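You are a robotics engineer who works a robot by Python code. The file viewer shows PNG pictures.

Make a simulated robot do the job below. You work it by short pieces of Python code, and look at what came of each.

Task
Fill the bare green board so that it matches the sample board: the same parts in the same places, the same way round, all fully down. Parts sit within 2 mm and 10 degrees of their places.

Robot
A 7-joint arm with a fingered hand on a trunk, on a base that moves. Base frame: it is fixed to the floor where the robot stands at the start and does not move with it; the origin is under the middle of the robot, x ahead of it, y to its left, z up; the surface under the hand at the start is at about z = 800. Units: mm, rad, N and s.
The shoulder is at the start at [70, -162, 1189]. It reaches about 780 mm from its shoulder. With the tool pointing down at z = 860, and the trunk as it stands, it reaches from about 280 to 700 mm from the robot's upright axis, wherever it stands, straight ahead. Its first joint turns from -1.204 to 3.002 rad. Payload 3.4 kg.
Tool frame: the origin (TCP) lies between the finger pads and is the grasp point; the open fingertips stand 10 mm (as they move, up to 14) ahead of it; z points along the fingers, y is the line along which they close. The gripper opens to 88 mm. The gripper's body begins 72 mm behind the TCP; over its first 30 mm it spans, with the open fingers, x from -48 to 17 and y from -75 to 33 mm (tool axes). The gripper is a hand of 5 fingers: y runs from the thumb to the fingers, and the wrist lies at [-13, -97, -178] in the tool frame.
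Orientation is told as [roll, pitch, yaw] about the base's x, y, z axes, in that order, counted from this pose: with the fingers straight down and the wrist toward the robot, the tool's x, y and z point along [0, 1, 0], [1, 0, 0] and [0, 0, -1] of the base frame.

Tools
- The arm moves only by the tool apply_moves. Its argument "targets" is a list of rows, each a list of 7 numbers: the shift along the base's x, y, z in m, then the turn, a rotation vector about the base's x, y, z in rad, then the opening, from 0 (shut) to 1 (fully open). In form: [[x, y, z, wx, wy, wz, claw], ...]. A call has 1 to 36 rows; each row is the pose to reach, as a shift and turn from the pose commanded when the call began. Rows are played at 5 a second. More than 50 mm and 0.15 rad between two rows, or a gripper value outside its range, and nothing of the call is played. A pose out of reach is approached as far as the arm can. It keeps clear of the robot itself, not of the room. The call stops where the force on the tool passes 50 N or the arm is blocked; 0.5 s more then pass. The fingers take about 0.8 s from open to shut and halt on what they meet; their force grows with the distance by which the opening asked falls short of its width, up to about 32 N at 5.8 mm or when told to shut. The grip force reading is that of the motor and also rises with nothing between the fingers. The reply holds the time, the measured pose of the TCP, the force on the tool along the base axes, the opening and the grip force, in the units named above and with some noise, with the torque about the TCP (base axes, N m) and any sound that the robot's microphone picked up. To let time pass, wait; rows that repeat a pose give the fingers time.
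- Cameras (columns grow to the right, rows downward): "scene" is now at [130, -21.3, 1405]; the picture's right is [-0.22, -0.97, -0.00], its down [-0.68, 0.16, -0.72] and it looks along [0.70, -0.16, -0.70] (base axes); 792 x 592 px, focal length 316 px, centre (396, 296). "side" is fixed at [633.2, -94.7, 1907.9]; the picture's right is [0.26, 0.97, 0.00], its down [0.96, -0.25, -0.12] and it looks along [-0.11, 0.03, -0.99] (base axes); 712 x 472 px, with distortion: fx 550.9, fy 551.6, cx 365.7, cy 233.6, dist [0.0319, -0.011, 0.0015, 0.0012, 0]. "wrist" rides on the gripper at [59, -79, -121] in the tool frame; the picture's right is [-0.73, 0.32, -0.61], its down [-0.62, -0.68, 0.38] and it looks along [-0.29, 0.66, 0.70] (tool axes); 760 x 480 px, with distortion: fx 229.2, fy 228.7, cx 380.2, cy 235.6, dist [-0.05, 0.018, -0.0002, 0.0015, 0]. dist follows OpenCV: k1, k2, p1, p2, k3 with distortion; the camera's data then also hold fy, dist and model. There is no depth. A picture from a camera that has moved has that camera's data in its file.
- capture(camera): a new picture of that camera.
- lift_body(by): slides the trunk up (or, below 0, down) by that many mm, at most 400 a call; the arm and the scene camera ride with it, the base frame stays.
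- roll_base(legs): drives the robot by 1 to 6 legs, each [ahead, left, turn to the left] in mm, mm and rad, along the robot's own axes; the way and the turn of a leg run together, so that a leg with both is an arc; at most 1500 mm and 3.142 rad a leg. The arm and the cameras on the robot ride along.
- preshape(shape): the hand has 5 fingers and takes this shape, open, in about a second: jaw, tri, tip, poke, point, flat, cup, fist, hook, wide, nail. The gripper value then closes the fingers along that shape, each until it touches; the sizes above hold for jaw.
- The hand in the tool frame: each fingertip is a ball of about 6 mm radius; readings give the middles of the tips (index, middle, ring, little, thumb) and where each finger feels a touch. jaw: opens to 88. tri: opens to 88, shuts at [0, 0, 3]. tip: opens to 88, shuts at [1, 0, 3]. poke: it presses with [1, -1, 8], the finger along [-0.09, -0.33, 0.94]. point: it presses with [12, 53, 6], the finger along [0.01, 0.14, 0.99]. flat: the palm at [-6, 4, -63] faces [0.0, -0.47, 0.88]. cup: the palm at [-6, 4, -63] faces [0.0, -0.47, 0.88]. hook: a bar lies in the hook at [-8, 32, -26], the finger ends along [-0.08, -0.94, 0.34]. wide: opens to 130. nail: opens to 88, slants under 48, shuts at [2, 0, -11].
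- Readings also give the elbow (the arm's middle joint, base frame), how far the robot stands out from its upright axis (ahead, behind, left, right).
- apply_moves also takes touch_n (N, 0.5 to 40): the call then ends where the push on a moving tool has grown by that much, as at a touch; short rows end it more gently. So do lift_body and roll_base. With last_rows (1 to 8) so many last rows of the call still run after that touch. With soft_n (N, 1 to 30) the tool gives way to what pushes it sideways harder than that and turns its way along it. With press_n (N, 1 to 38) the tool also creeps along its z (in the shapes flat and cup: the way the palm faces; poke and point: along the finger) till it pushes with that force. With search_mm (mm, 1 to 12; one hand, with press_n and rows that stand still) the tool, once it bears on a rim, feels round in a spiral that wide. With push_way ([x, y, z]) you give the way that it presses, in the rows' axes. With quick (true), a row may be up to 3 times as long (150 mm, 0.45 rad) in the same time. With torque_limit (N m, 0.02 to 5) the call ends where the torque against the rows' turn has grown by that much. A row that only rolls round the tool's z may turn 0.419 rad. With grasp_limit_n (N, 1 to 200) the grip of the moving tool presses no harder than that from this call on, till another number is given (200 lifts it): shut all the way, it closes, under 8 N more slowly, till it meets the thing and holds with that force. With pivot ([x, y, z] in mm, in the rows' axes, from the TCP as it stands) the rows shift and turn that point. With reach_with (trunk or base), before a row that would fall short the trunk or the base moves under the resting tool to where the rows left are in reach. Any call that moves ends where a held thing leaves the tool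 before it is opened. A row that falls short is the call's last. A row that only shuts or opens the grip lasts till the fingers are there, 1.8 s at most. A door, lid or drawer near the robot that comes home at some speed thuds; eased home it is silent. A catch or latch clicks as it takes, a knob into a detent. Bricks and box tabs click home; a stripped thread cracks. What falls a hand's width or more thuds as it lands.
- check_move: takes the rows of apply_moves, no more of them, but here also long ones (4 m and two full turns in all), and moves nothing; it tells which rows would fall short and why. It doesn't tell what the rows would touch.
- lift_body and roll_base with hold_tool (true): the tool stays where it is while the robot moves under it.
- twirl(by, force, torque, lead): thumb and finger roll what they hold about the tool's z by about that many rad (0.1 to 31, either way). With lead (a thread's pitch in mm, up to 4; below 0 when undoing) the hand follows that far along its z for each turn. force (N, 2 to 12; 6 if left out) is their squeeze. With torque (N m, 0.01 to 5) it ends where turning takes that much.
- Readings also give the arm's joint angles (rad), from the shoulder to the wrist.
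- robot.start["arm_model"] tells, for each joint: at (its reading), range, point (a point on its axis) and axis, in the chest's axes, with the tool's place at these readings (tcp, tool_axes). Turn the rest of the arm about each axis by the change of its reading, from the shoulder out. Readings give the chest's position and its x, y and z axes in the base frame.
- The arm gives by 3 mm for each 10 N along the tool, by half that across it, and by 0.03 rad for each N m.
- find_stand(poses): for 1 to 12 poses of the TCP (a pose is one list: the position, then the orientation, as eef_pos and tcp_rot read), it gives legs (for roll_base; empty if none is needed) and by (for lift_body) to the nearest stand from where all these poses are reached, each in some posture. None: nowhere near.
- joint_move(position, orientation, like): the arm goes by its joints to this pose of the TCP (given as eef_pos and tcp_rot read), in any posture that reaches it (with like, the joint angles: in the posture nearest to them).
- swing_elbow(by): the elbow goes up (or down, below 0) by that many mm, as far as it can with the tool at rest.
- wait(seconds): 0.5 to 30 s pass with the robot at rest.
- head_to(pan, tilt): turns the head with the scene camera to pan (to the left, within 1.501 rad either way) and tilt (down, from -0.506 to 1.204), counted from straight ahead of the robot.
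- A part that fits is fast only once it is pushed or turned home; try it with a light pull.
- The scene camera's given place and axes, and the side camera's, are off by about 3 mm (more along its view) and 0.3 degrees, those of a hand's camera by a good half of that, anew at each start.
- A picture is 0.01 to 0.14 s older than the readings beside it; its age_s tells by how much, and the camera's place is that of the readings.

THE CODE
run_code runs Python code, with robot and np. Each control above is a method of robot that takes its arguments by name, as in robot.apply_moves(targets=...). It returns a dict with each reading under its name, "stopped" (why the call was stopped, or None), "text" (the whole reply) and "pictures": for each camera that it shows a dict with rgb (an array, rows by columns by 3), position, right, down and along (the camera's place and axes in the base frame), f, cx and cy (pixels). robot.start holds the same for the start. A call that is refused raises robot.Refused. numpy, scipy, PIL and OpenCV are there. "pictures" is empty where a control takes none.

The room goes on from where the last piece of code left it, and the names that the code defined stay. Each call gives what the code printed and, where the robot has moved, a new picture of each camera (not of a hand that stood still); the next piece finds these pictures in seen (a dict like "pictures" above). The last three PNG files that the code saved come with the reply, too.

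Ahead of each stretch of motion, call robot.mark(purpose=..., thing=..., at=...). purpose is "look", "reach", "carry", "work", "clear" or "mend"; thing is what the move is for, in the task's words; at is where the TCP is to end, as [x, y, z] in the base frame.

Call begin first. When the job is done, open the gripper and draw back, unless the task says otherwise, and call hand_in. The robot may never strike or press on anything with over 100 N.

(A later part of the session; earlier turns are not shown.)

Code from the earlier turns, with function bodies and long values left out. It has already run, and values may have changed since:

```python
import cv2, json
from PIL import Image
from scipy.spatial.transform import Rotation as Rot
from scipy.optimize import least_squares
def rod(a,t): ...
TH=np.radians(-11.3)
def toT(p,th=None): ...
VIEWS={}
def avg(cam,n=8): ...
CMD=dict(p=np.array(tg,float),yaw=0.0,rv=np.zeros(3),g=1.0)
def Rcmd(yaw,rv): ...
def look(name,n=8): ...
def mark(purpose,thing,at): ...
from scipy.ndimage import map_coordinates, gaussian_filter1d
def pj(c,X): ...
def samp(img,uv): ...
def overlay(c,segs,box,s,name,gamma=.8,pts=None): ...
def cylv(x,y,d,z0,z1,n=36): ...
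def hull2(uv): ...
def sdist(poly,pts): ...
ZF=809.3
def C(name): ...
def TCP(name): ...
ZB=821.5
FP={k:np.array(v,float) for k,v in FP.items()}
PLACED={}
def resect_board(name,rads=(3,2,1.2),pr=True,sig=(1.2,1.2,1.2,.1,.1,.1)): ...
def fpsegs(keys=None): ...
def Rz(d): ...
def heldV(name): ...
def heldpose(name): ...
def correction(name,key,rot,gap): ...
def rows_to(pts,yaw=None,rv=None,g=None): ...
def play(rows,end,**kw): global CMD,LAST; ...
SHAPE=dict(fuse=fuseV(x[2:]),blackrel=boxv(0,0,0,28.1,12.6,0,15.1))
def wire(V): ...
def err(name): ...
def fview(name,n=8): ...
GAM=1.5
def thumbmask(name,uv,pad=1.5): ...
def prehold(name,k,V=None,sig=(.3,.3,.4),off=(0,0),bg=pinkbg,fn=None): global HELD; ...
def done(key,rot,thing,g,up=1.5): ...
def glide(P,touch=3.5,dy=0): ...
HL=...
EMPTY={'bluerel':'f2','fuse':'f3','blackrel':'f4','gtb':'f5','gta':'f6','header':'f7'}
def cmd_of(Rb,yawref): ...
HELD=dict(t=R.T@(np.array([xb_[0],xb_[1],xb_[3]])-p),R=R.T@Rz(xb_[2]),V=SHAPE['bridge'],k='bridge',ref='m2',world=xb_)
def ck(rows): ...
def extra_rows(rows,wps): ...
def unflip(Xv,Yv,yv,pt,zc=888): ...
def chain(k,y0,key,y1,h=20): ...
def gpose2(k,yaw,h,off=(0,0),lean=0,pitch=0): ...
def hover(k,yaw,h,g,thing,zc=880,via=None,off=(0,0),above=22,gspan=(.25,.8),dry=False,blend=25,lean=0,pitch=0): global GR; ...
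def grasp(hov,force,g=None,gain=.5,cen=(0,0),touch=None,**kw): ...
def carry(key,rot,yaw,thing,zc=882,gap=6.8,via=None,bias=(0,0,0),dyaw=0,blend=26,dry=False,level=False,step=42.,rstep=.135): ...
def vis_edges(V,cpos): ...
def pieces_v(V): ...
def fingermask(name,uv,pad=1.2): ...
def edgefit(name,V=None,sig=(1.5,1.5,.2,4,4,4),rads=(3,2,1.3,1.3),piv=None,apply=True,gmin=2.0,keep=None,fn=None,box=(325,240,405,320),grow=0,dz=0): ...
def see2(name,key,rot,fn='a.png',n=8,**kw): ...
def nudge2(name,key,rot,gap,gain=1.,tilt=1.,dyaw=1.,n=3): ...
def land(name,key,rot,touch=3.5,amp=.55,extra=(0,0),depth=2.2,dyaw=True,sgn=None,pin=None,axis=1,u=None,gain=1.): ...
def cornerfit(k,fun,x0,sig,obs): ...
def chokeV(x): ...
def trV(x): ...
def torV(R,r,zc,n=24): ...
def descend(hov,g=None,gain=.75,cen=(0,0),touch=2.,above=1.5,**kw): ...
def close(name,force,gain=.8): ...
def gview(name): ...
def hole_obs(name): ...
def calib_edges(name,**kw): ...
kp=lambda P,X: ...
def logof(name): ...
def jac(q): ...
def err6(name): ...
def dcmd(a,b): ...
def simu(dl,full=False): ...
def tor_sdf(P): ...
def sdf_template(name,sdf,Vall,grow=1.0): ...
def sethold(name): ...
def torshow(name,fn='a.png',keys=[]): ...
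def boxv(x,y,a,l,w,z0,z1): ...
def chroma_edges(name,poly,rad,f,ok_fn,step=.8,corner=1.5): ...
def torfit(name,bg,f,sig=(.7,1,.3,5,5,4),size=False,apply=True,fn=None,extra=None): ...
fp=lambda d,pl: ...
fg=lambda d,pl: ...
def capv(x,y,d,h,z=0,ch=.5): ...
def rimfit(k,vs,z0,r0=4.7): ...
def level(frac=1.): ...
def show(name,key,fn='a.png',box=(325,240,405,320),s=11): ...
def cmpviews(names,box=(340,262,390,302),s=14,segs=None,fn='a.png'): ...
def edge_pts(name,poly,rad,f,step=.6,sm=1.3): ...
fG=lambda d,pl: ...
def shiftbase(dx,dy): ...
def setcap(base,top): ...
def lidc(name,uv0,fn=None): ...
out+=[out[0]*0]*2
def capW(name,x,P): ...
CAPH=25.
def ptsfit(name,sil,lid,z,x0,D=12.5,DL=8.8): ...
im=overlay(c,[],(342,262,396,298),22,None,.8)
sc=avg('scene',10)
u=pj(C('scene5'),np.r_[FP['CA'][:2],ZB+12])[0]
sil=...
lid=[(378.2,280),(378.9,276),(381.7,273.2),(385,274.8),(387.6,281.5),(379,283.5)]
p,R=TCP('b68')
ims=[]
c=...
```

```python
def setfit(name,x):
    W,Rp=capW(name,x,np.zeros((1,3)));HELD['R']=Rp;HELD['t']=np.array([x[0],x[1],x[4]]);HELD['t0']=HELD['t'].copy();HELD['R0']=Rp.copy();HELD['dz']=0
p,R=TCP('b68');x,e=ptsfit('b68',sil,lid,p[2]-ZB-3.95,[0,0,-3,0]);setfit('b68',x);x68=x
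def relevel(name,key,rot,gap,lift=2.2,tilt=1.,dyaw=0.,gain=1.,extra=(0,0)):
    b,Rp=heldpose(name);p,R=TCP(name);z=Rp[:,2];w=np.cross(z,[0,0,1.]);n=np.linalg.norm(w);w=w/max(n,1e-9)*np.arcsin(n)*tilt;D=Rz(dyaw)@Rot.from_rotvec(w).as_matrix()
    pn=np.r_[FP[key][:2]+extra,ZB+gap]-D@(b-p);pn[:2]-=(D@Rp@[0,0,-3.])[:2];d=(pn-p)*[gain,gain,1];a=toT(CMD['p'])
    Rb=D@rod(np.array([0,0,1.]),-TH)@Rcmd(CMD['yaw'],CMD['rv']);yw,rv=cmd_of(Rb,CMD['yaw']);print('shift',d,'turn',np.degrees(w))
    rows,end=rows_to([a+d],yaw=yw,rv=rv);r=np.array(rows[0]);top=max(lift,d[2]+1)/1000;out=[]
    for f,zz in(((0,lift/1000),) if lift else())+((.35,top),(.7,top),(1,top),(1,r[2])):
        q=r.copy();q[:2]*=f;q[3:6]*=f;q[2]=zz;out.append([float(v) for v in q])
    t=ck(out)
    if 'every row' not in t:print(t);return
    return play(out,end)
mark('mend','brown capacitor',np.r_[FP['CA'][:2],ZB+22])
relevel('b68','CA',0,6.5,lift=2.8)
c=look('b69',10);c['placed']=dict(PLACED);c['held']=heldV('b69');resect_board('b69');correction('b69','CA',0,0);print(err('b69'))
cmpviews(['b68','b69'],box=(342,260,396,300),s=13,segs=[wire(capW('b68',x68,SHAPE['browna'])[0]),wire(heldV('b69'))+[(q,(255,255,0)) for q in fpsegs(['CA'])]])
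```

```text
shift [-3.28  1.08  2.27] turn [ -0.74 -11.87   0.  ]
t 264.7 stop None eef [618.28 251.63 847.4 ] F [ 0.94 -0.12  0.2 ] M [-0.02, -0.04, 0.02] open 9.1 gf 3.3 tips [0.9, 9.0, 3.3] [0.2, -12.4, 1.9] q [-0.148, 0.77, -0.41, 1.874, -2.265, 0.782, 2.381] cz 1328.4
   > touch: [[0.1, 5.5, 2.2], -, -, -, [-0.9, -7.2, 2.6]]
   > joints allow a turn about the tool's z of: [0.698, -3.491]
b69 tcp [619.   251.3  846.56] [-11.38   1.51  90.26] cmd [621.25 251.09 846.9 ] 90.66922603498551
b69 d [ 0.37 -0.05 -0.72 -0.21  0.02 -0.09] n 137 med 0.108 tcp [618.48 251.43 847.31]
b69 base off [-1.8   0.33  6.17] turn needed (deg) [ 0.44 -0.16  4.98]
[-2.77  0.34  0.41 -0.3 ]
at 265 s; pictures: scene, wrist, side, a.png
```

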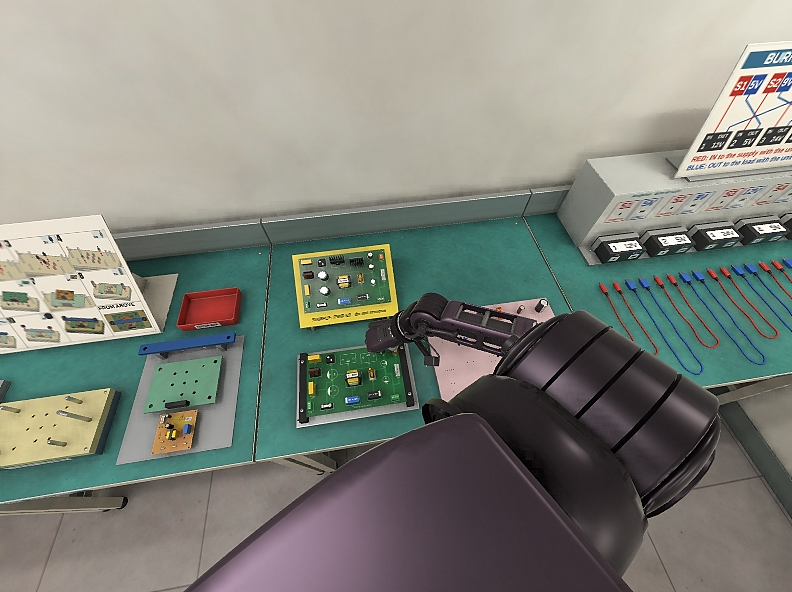

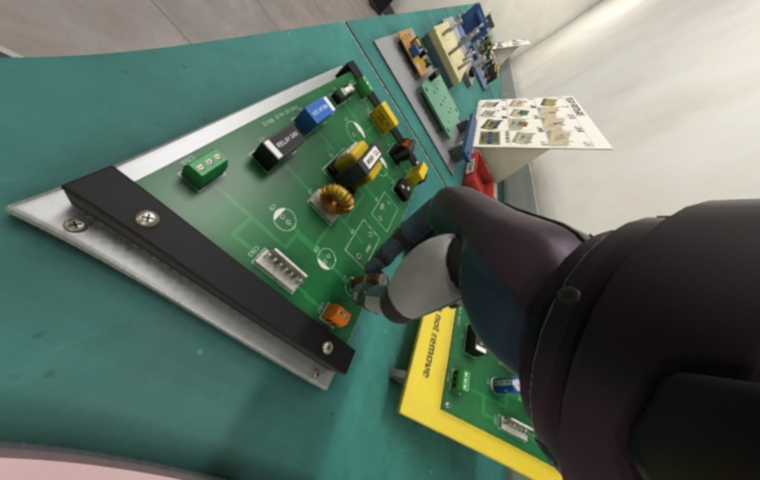

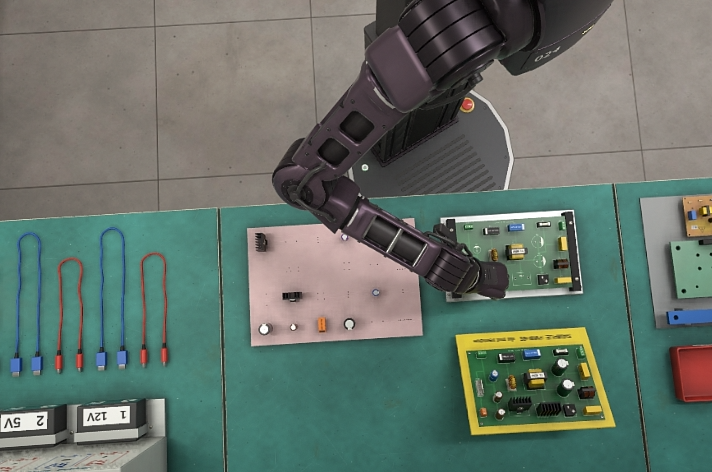

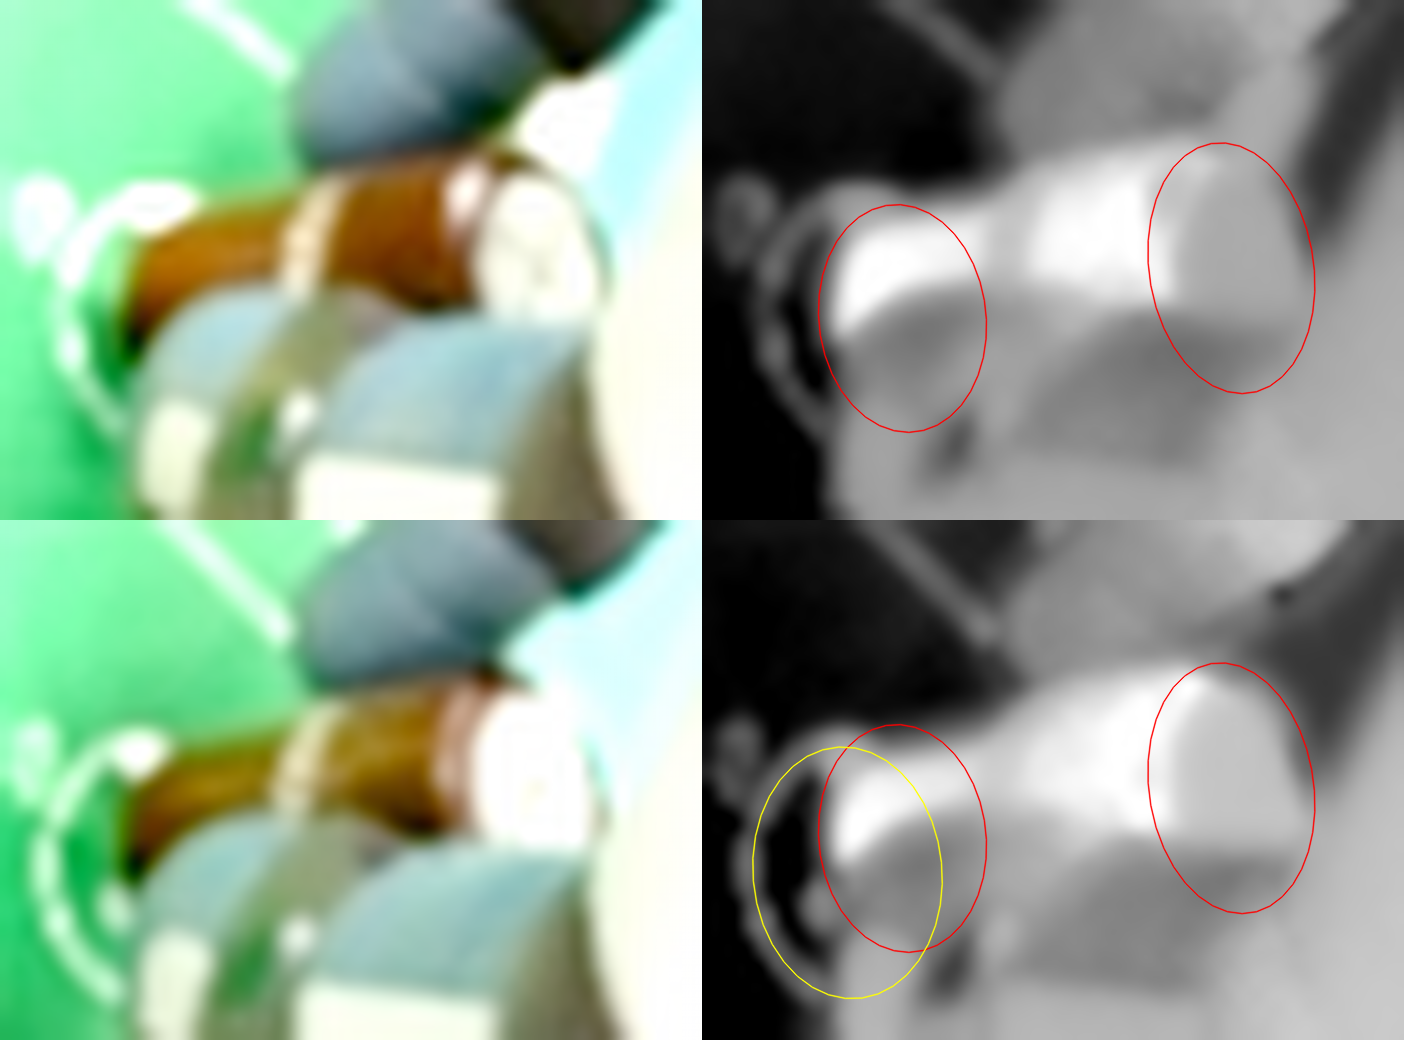

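```python
def lin(c):return (np.clip(c['rgb'],0,255)/255.)**GAM
def nullimg(name,box=(325,262,362,305)):
    "linear colour mix that is zero on the green mask and on the white print"
    c=C(name);L=lin(c);x0,y0,x1,y1=box;uv=np.stack(np.meshgrid(np.arange(x0,x1),np.arange(y0,y1)),-1).reshape(-1,2).astype(float)
    k=(sdist(hull2(pj(c,heldV(name) if 'held' not in VIEWS[name] else VIEWS[name]['held'])),uv)>3.5)&~thumbmask(name,uv,4);A=L[uv[k,1].astype(int),uv[k,0].astype(int)]
    for it in range(3):
        w=np.linalg.lstsq(A[:,1:],A[:,0],rcond=None)[0];e=A[:,0]-A[:,1:]@w;A=A[np.abs(e)<3*np.median(np.abs(e))*1.48+1e-6]
    return L[...,0]-L[...,1:]@w,w,np.std(e)
ims=[]
for n in['b63','b64','b65','b66','b67','b68','b69']:
    f,w,s=nullimg(n);print(n,w,round(s,4),f[278:283,353:358].mean().round(4))
    c=dict(C(n));c['rgb']=np.dstack([np.clip(f/.03*200+40,0,255)]*3);ims.append(overlay(c,[],(342,262,396,298),9,None,1))
ims+=[ims[0]*0]*2
Image.fromarray(np.vstack([np.hstack(ims[i:i+3]) for i in(0,3,6)])).save('a.png');print(GAM)
```

```text
b63 [-0.4   1.52] 0.0026 0.0942
b64 [-0.42  1.56] 0.0033 0.0557
b65 [-0.41  1.53] 0.0026 0.0979
b66 [-0.42  1.55] 0.0027 0.0893
b67 [-0.44  1.6 ] 0.0027 0.0798
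b68 [-0.44  1.59] 0.0035 0.0815
b69 [-0.42  1.57] 0.0024 0.0453
1.5
at 265 s; pictures: a.png
```

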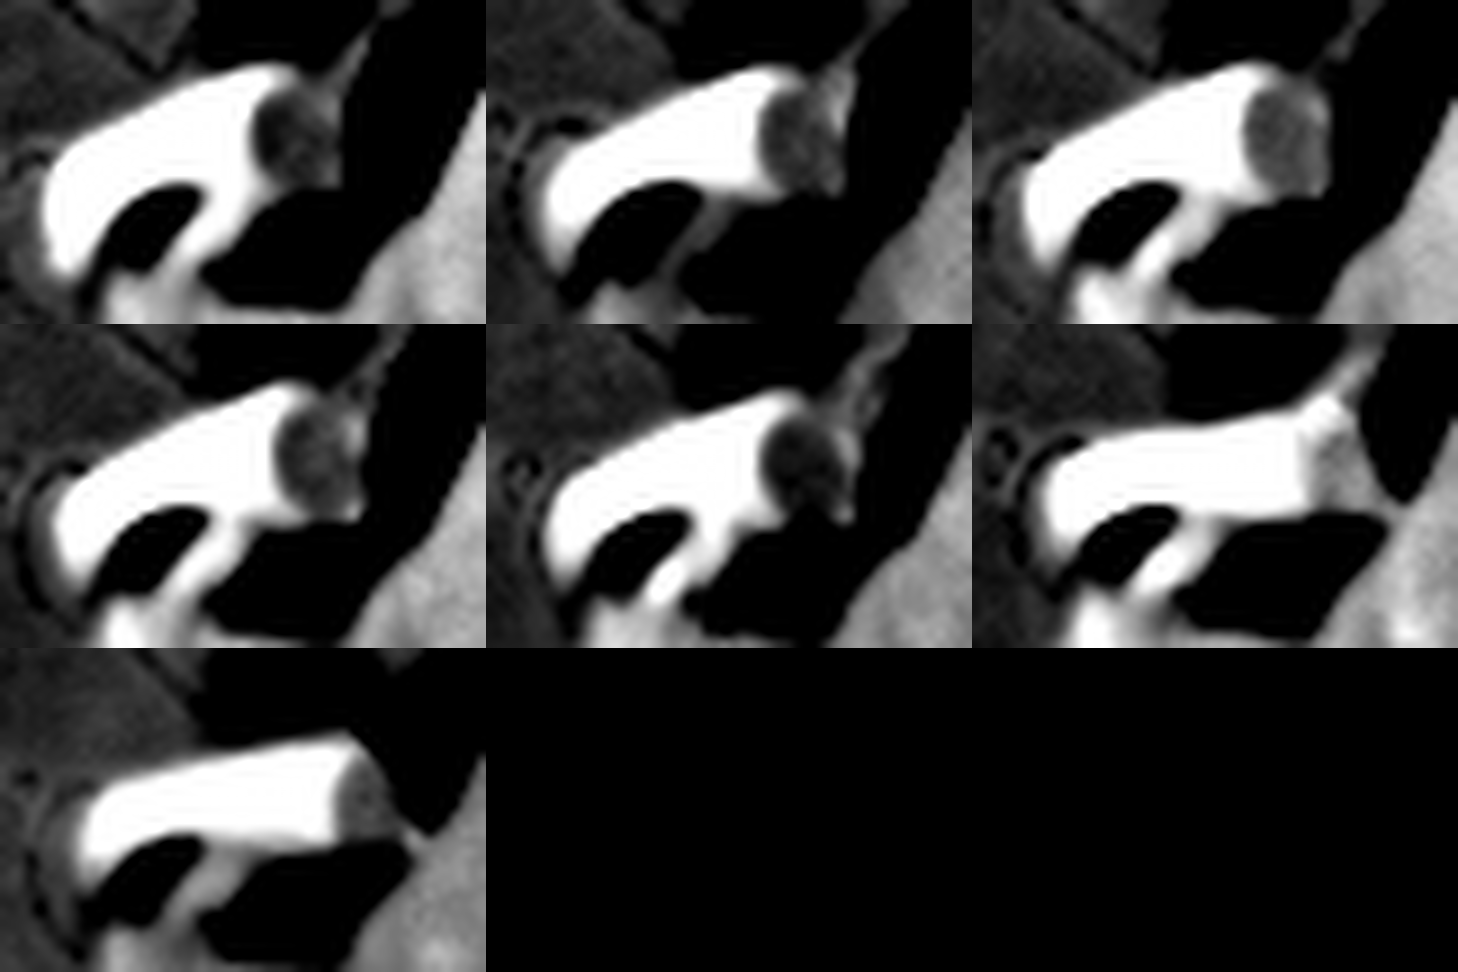

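```python
def fedges(F,poly,rad,sgn,step=.6):
    d=np.roll(poly,-1,0)-poly;l=np.linalg.norm(d,axis=1);cum=np.r_[0,np.cumsum(l)]
    ss=np.arange(.3,cum[-1],step);i=np.searchsorted(cum,ss)-1;u=ss-cum[i];t=d[i]/l[i,None];uv=poly[i]+t*u[:,None];n=np.c_[t[:,1],-t[:,0]]
    s=np.arange(-rad-2,rad+2.01,.25);pr=samp(np.dstack([F]*3).astype(np.float32),uv[:,None]+s[None,:,None]*n[:,None])[...,0]
    g=sgn*gaussian_filter1d(pr,1.6,axis=1,order=1,mode='nearest')*4;g2=g.copy();g2[:,:8]=-9;g2[:,-8:]=-9;j=g2.argmax(1);a=np.arange(len(j))
    den=g[a,j-1]-2*g[a,j]+g[a,j+1];off=s[j]+.25*np.clip(.5*(g[a,j-1]-g[a,j+1])/np.minimum(den,-1e-9),-1,1)
    return uv+off[:,None]*n,n,(j>8)&(j<len(s)-9),g[a,j]
CAP=dict(D=12.5,DL=9.2,z0=.45,sb=.3,sgn=1,gmin=.008)
def capfit(name,x0=None,zs=.6,ypin=None,ys=.35,apply=True,pr=True,key=None,sbs=.15):
    c=C(name);v=VIEWS[name]
    if x0 is None:top=HELD['t']+HELD['R']@[0,0,CAPH];x0=np.r_[HELD['t'][:2],top[:2],HELD['t'][2]]
    x=np.r_[x0,CAP['sb']];v['held']=capW(name,x,HELD['V'])[0];F=nullimg(name)[0]*CAP['sgn'];G=lin(c)[...,1:].mean(2)
    V=cylv(0,0,CAP['D'],CAP['z0'],CAPH-.4);Lr=cylv(0,0,CAP['DL'],CAPH,CAPH)[:36];yp=(v['tips'][0][1]+v['tips'][4][1])/2+.35 if ypin is None else ypin
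    for rad in(2.2,1.5,1.2):
        P,n,ok,g=fedges(F,hull2(pj(c,capW(name,x,V)[0])),rad,-1);ut=pj(c,capW(name,x,np.array([[0,0,CAPH]]))[0])[0];ub=pj(c,capW(name,x,np.zeros((1,3)))[0])[0];ax=(ut-ub)/np.linalg.norm(ut-ub)
        ok&=(g>CAP['gmin'])&~thumbmask(name,P,2.2)&(n@ax<.1)&(n[:,1]<.35);P,n=P[ok],n[ok];side=np.clip(1+n@ax,0,1)**2
        Q,m,ok,g=fedges(F,hull2(pj(c,capW(name,x,Lr)[0])),rad,1);ok&=(g>CAP['gmin'])&~thumbmask(name,Q,1.)&(m@ax<.15);Q=Q[ok]
        def res(x):
            e=np.r_[(sdist(hull2(pj(c,capW(name,x,V)[0])),P)+x[5]*side)/.3,sdist(hull2(pj(c,capW(name,x,Lr)[0])),Q)/.3]
            return np.r_[np.sign(e)*np.sqrt(np.log1p(e*e))*.6,(x[4]-x0[4])/zs,(x[1]+(x[3]-x[1])*(x[4]-4)/CAPH-yp)/ys,(x[5]-CAP['sb'])/sbs]
        s=least_squares(res,x);x=s.x
    W,Rp=capW(name,x,np.array([[0,0,0],[0,0,CAPH],[0,0,-3.7]]));v['held']=capW(name,x,HELD['V'])[0];v['cap']=(x,np.r_[P,Q])
    if pr:print(name,x,'n',len(P),len(Q),'med',np.median(np.abs(res(x)[:-3])/.6*.3).round(2),'ypin',round(x[1]+(x[3]-x[1])*(x[4]-4)/CAPH,2),round(yp,2),*(['pins',W[2][:2]-FP[key][:2],'gap',round(W[0][2]-ZB,2)] if key else[]),'lean',np.degrees((W[1]-W[0])[:2]/CAPH))
    if apply:setfit(name,x)
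    return x
def capshow(names,fn='a.png',key=None,s=11,box=(340,260,396,300),cols=2):
    ims=[]
    for n in names:
        f=nullimg(n)[0]*CAP['sgn'];c=dict(C(n));c['rgb']=np.dstack([np.clip(f/np.percentile(f[270:290,350:375],95)*200+40,0,255)]*3)*.6+np.clip(c['rgb']*1.6,0,255)*.4
        ims.append(overlay(c,wire(VIEWS[n]['held'])+([(q,(255,255,0)) for q in fpsegs([key])] if key else []),box,s,None,1,pts=VIEWS[n]['cap'][1]))
    while len(ims)%cols:ims.append(ims[0]*0)
    Image.fromarray(np.vstack([np.hstack(ims[i:i+cols]) for i in range(0,len(ims),cols)])).save(fn)
for n,x0 in[('b63',[-.5,0,-.2,-.8,22.7]),('b64',[-.7,-.5,-1.2,-.3,21.7]),('b65',[-.6,-.5,-1,-.3,21.7]),('b66',[-.8,-.3,-1.2,-.1,21.2]),('b67',[-1.3,.1,-1.8,-.5,21]),('b68',x68),('b69',x68)]:
    capfit(n,np.array(x0,float),zs=1.5,apply=False,key='CA')
capshow(['b63','b64','b66','b67','b68','b69'])
```

```text
b63 [ 0.3  -0.99 -0.01 -0.26 21.62  0.26] n 53 20 med 0.13 ypin -0.47 -0.55 pins [-0.56 -0.8 ] gap 8.35 lean [1.22 1.77]
b64 [-0.37 -0.84 -1.02 -0.03 20.64  0.2 ] n 57 19 med 0.14 ypin -0.3 -0.35 pins [ 0.02 -2.9 ] gap 5.01 lean [1.96 2.05]
b65 [-0.43 -1.66 -0.48  0.31 21.04  0.35] n 54 18 med 0.2 ypin -0.32 -0.4 pins [-0.32 -1.51] gap 6.28 lean [0.54 4.58]
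b66 [-0.62 -1.62 -0.66  0.31 20.44  0.27] n 57 16 med 0.15 ypin -0.35 -0.4 pins [ 0.37 -1.68] gap 4.45 lean [0.48 4.59]
b67 [-0.47 -1.45 -1.14 -0.17 20.37  0.27] n 59 18 med 0.13 ypin -0.61 -0.65 pins [-2.04 -2.69] gap 4.11 lean [1.88 3.18]
b68 [ 0.5  -0.12 -3.68 -1.33 17.64  0.33] n 61 9 med 0.09 ypin -0.78 -0.75 pins [-1.04 -0.37] gap 3.49 lean [10.04 -2.6 ]
b69 [ 0.55 -1.6  -4.52 -1.09 16.67  0.24] n 62 14 med 0.12 ypin -1.34 -1.35 pins [-2.1 -1. ] gap 6.67 lean [0.46 2.53]
at 265 s; pictures: a.png
```

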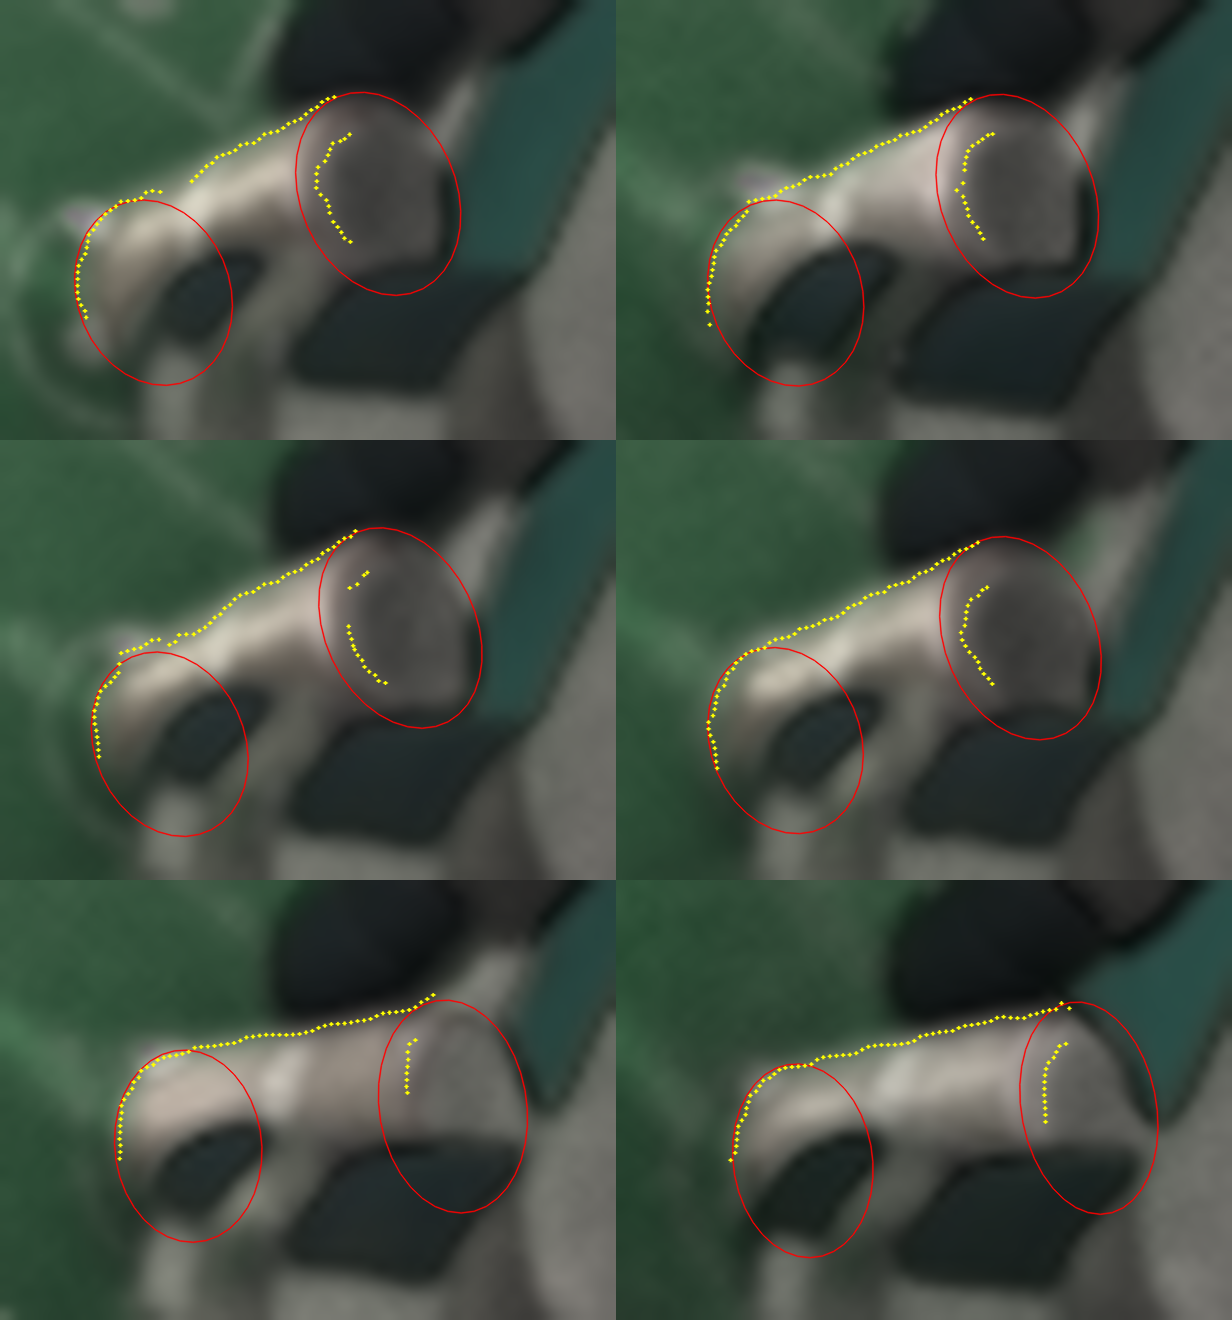

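```python
x=capfit('b69',np.r_[x68[:4],17.35],zs=.15,ys=1.,key='CA')
def pinsoff(name,key):
    b,Rp=heldpose(name);q=b+Rp@[0,0,-3.5];return q[:2]-FP[key][:2],b[2]-ZB
o,g=pinsoff('b69','CA');a=toT(CMD['p']);d=np.r_[-o*.8,4.9-g];print(d)
play(*rows_to([a+d*[.6,.6,.1],a+d*[1,1,.5],a+d]))
def capsee(name,key,zs=.2,ys=1.,n=10):
    c=look(name,n);c['placed']=dict(PLACED);c['held']=heldV(name);resect_board(name)
    if LAST['stopped']:CMD['p'][2]=.7*TCP(name)[0][2]+.3*LAST['eef_pos'][2];c['cmd']=dict(CMD)
    x=capfit(name,zs=zs,ys=ys,key=key);print('arm err',err(name));return x
capsee('b70','CA');capshow(['b69','b70'],key='CA',s=12)
```

```text
b69 [ 0.31 -1.22 -4.86 -0.61 17.34  0.24] n 61 14 med 0.11 ypin -0.9 -1.35 pins [-1.75 -0.64] gap 6.04 lean [0.69 2.75]
[ 1.4   0.51 -1.14]
t 265.8 stop None eef [619.5  252.18 846.6 ] F [-0.45 -0.8   0.1 ] M [-0.01, 0.02, 0.0] open 9.1 gf 3.3 tips [0.9, 9.0, 3.3] [0.2, -12.4, 1.9] q [-0.143, 0.768, -0.414, 1.864, -2.26, 0.78, 2.374] cz 1328.4
   > touch: [[-0.7, 5.3, 3.1], -, -, -, [-0.8, -6.9, 3.4]]
   > joints allow a turn about the tool's z of: [0.698, -3.491]
b70 tcp [619.83 251.95 846.11] [-11.25   1.42  90.42] cmd [622.65 251.6  845.75] 90.66922603498551
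b70 d [-0.29  0.25 -0.21  0.01 -0.   -0.05] n 138 med 0.087 tcp [619.74 251.53 845.97]
b70 [ 0.95 -1.43 -5.18 -0.65 17.32  0.23] n 64 10 med 0.16 ypin -1.02 -1.35 pins [-1.26 -0.81] gap 4.6 lean [2.95 3.2 ]
arm err [-2.9  -0.07  0.21 -0.28]
at 266 s; pictures: scene, wrist, side, a.png
```

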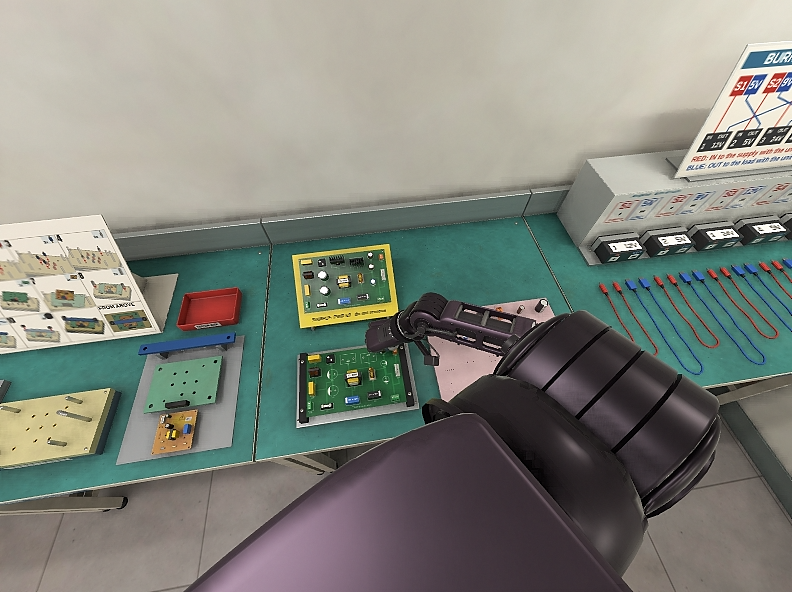

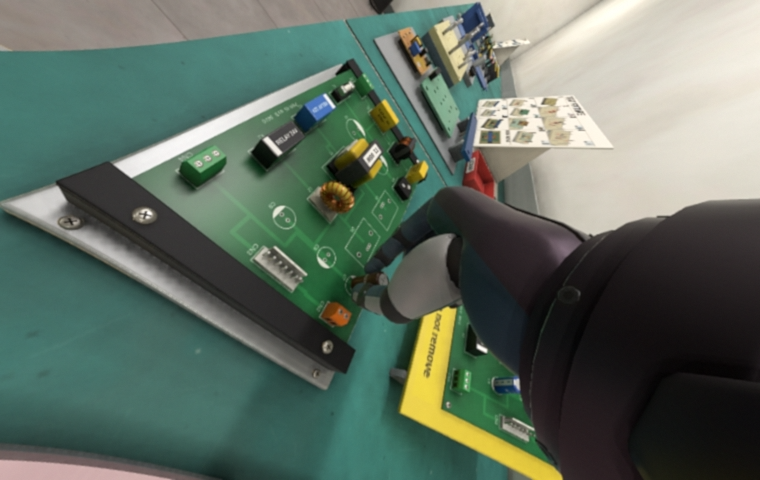

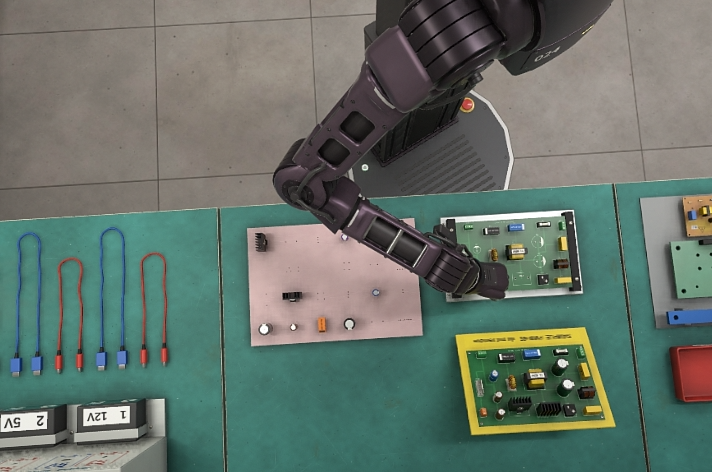

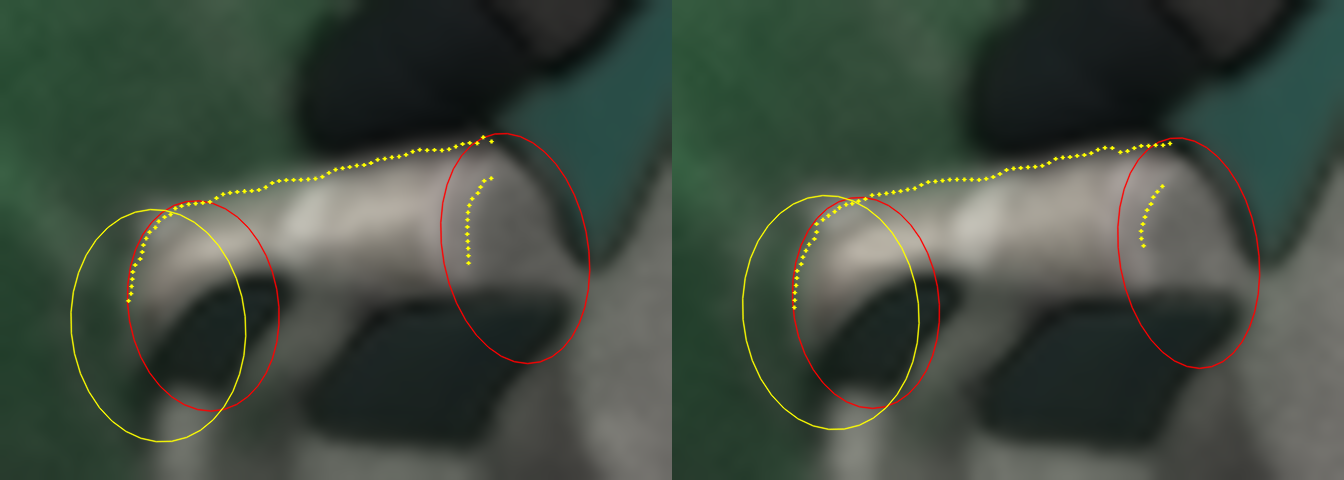

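```python
f69=nullimg('b69')[0];f70=nullimg('b70')[0]
for v in(279,281,283,285):print(v,np.round(f69[v,347:357]*1000).astype(int),np.round(f70[v,347:357]*1000).astype(int))
for u in(356,360,364):print(u,np.round(f69[272:281,u]*1000).astype(int),np.round(f70[272:281,u]*1000).astype(int))
a=np.log(np.clip(C('b69')['rgb'],3,None));b=np.log(np.clip(C('b70')['rgb'],3,None));d=np.clip(128+(b-a)*500,0,255)[258:300,340:398]
Image.fromarray(np.hstack([cv2.resize(d,None,fx=12,fy=12,interpolation=cv2.INTER_CUBIC).clip(0,255),cv2.resize(np.clip(C('b70')['rgb'][258:300,340:398]*1.7,0,255),None,fx=12,fy=12,interpolation=cv2.INTER_CUBIC).clip(0,255)]).astype(np.uint8)).save('a.png')
```

```text
279 [ 3  0  3  8 14 24 37 41 45 50] [ 1  4  9 13 22 34 43 48 54 60]
281 [ 4  6  7 13 22 32 40 48 53 55] [ 4  7 10 20 32 41 51 58 62 63]
283 [ 6  6  9 16 27 35 40 39 35 31] [ 6  7 11 22 32 36 41 42 39 33]
285 [ 4  4  6 15 22 24 26 23 10 -9] [ 5  5  8 18 25 25 25 21 10 -9]
356 [ 1  0  3  8 19 31 41 50 57] [ 1  2  5 13 27 40 48 60 69]
360 [ 1  2  7 18 33 42 50 57 55] [ 1  4  9 23 38 47 55 62 63]
364 [-3  4 18 33 45 52 57 55 48] [-5  2 17 32 45 55 61 61 55]
at 266 s; pictures: a.png
```

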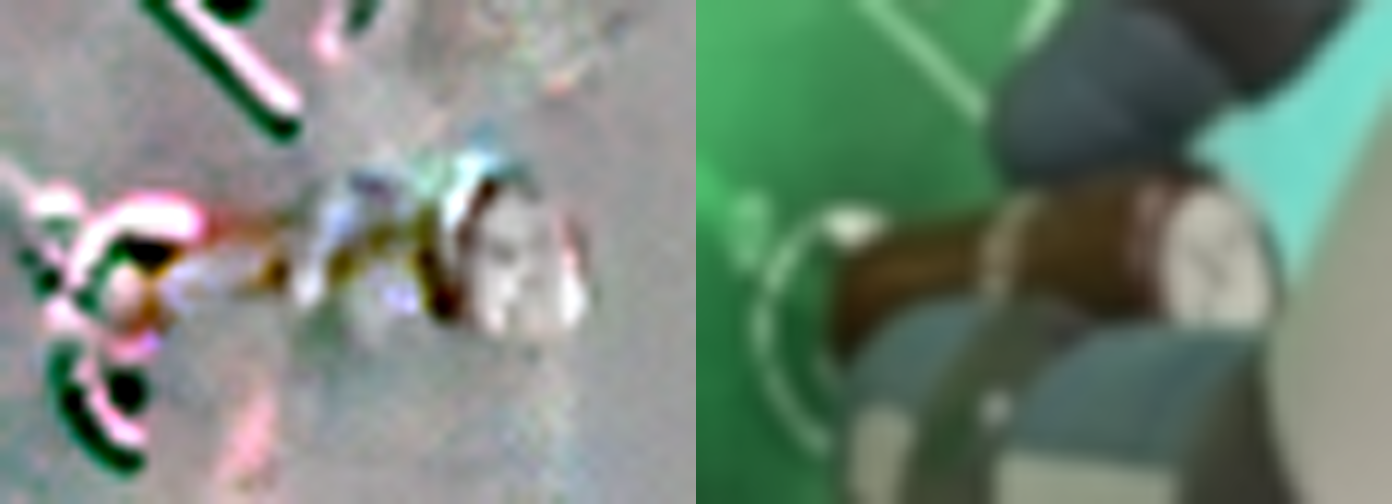

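```python
P=[[.5,.2,.4],[1.05,.35,.2],[1.05,.45,-.25],[1.05,.65,-.6],[1.05,.9,-.9],[1.05,1.2,-1.15],[1.05,1.35,-1.45],[1.05,1.2,-2.],[1.05,1.,-2.7]]
r=glide(P,1.3)
capsee('b71','CA',zs=.6,ys=.5);capshow(['b70','b71'],key='CA',s=12)
```

```text
t 267.9 stop None eef [619.12 251.49 841.6 ] F [0.59 0.12 0.1 ] M [0.02, -0.05, -0.02] open 9.1 gf 3.0 tips [0.9, 9.0, 3.3] [0.2, -12.4, 1.9] q [-0.141, 0.761, -0.417, 1.85, -2.258, 0.773, 2.363] cz 1328.4
   > touch: [[0.0, 4.2, 2.8], -, -, -, [-0.7, -6.5, 2.2]]
   > joints allow a turn about the tool's z of: [0.698, -3.491]
b71 tcp [618.13 251.78 842.23] [-11.29   1.45  90.38] cmd [623.7  252.6  843.05] 90.66922603498551
b71 d [ 1.79  1.05  0.79 -0.04  0.   -0.05] n 123 med 0.096 tcp [620.17 252.26 842.77]
b71 [ 1.32 -1.93 -5.03 -0.71 17.19  0.24] n 59 13 med 0.14 ypin -1.29 -1.35 pins [-1.24 -0.65] gap 1.48 lean [3.43 4.22]
arm err [-3.53 -0.34 -0.28 -0.29]
at 268 s; pictures: scene, wrist, side, a.png
```

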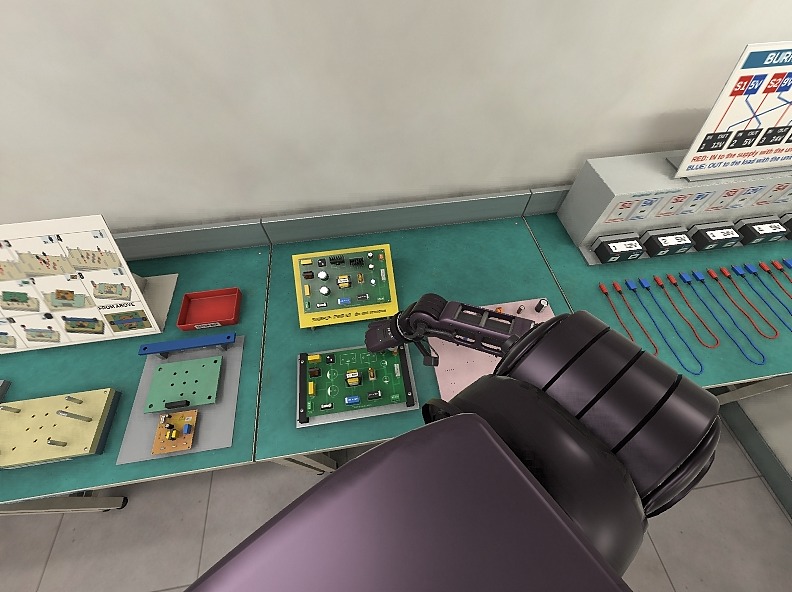

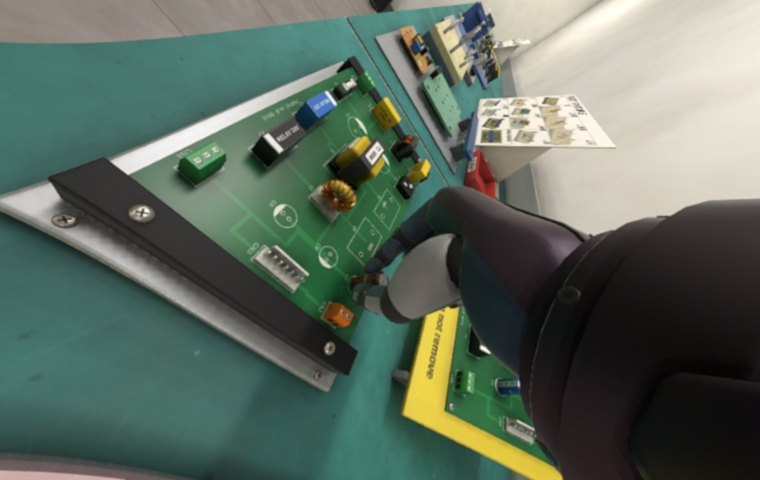

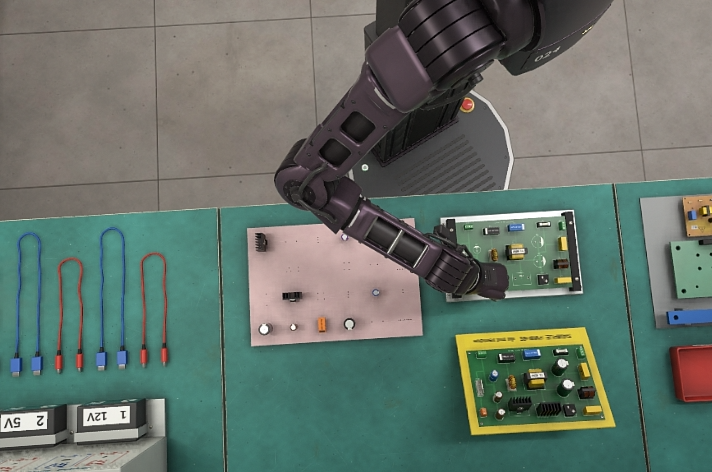

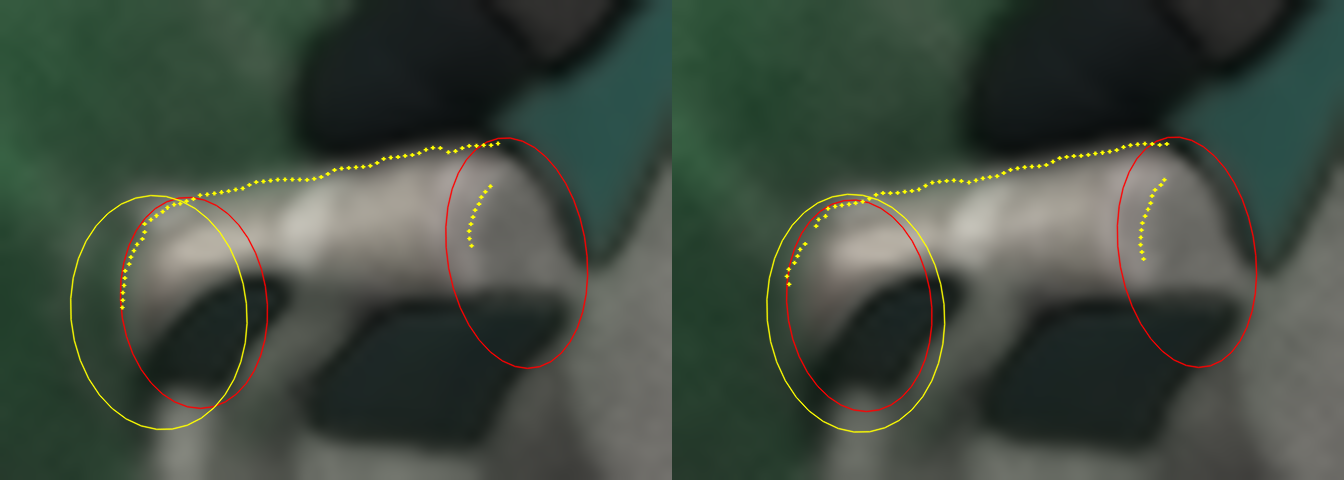

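```python
r=glide([[.1,.05,-.7],[.2,.1,-1.4],[.2,.1,-2.0],[.2,.1,-2.5]],2.)
capsee('b72','CA',zs=.6,ys=.5);capshow(['b71','b72'],key='CA',s=12)
```

```text
t 269.3 stop stopped in row 4: the force on the tool changed by as much as was asked; the commanded pose now lies on the row's line, as far along as the tool got eef [619.89 251.23 841.4 ] F [-1.86 -0.37  1.  ] M [-0.02, 0.01, -0.01] open 9.6 gf 3.7 tips [0.9, 9.0, 3.3] [0.2, -12.4, 1.9] q [-0.14, 0.759, -0.417, 1.845, -2.255, 0.771, 2.358] cz 1328.6
   > touch: [[-0.6, 5.2, 3.5], -, -, -, [-1.5, -7.0, 3.0]]
   > joints allow a turn about the tool's z of: [0.698, -3.491]
   > stopped in row 4: the force on the tool changed by as much as was asked; the commanded pose now lies on the row's line, as far along as the tool got
b72 tcp [620.88 252.62 841.57] [-11.47   1.45  90.35] cmd [623.9 252.7 841.1] 90.66922603498551
b72 d [-0.47  0.74 -1.05 -0.1   0.06 -0.09] n 123 med 0.088 tcp [620.38 251.42 841.61]
b72 [ 0.79 -0.49 -3.89 -2.11 17.17  0.29] n 57 0 med 0.09 ypin -1.34 -1.35 pins [-0.24  0.39] gap 0.4 lean [-0.5  -2.33]
arm err [-3.52 -1.28  0.06 -0.29]
at 269 s; pictures: scene, wrist, side, a.png
```

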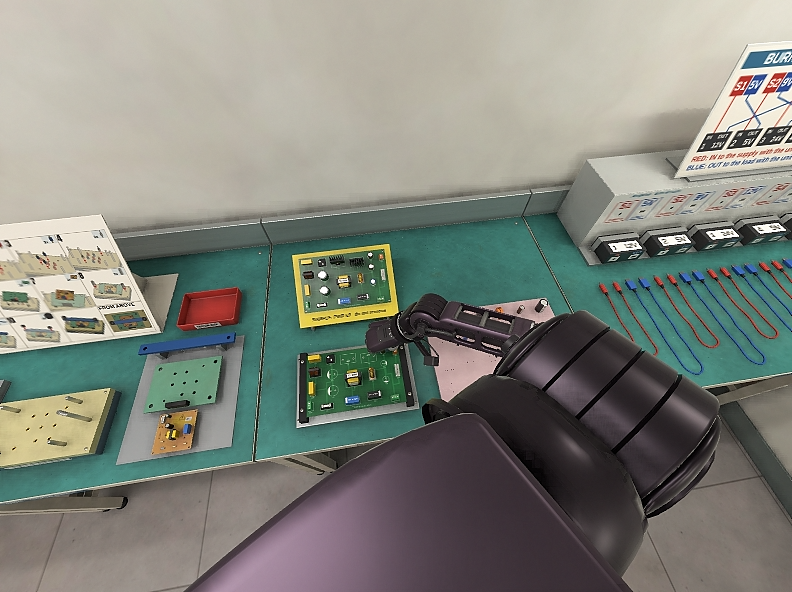

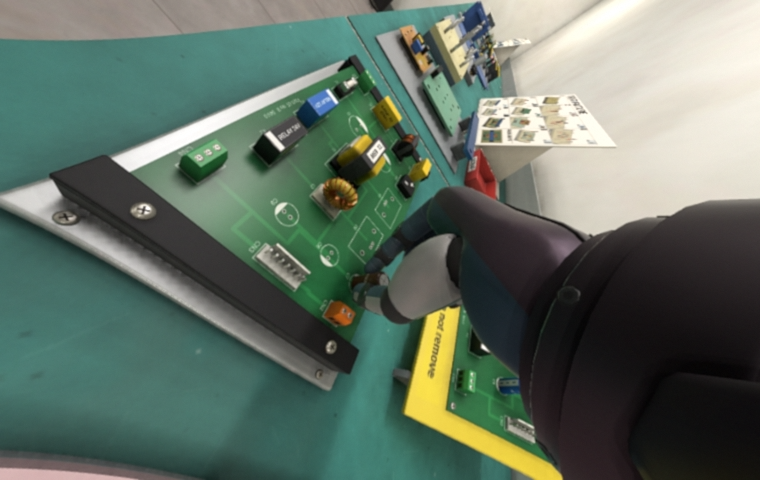

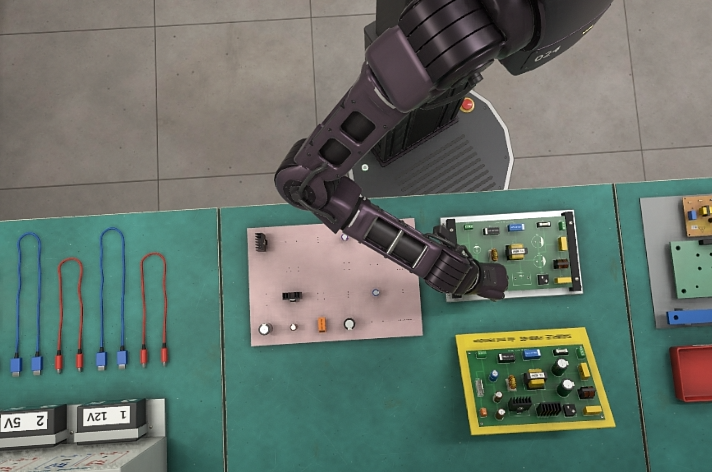

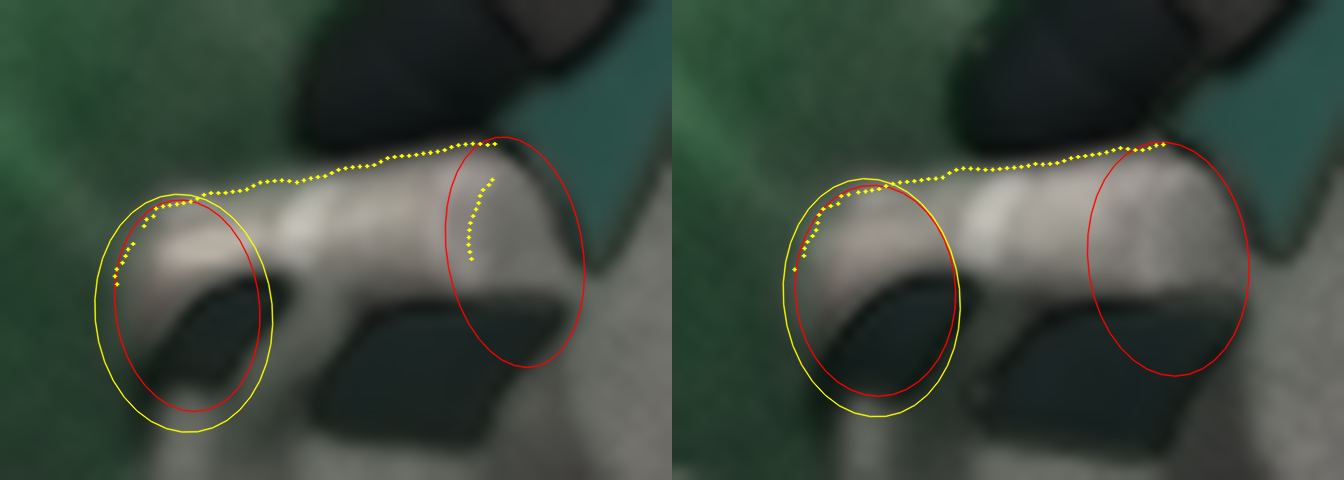

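```python
done('CA',0,'brown capacitor',.19,up=1.5);EMPTY['browna']='f15';HL['browna']=[(0,2.5),(0,-2.5)]
print(chain('brownb',0,'CB',90,19))
r=hover('brownb',0,19.5,.24,'brown capacitor',zc=886,gspan=(.3,.85),above=26)
if r:
    fview('f15');prehold('f15','brownb',sig=(.03,.03,.01),fn='a.png')
    VIEWS['scene6']=avg('scene',10);u=pj(C('scene6'),np.r_[FP['CA'][:2],ZB+12])[0];overlay(C('scene6'),wire(PLACED['CA']),(u[0]-45,u[1]-20,u[0]+25,u[1]+45),12,'b.png',.7)
```

```text
t 270.0 stop None eef [621.3 250.8 843.3] F [-0.18 -0.14  0.7 ] M [0.01, -0.01, 0.02] open 14.9 gf 0.0 tips [1.0, 11.1, 2.8] [0.5, -15.3, 3.4] q [-0.14, 0.761, -0.415, 1.848, -2.255, 0.775, 2.36] cz 1328.5
   > joints allow a turn about the tool's z of: [0.698, -3.491]
OK
15 every row is in reach
t 274.4 stop None eef [ 683.25 -112.81  855.8 ] F [-0.35  0.75  0.5 ] M [0.03, -0.04, 0.01] open 22.3 gf 0.1 tips [0.5, 16.0, 2.8] [-0.4, -16.9, 3.4] q [-0.415, 0.419, 0.862, 1.496, -2.321, 0.92, 2.747] cz 1328.5
   > joints allow a turn about the tool's z of: [0.349, -1.396]
f15 tcp [ 682.76 -113.65  855.9 ] [ 0.47  0.01 -0.02] cmd [ 684.12 -114.02  856.03] 0.18792474200014908
f15 d [ 0.87 -0.04  0.39 -0.03  0.02  0.03] tcp [ 683.38 -114.3   856.16] edges 98 board 0 holes 18 0.16 sil 2 sd z 0.08
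    f15:83/0.10
off grid [-0.2  -0.02  0.  ]
at 274 s; pictures: scene, wrist, side, a.png, b.png
```

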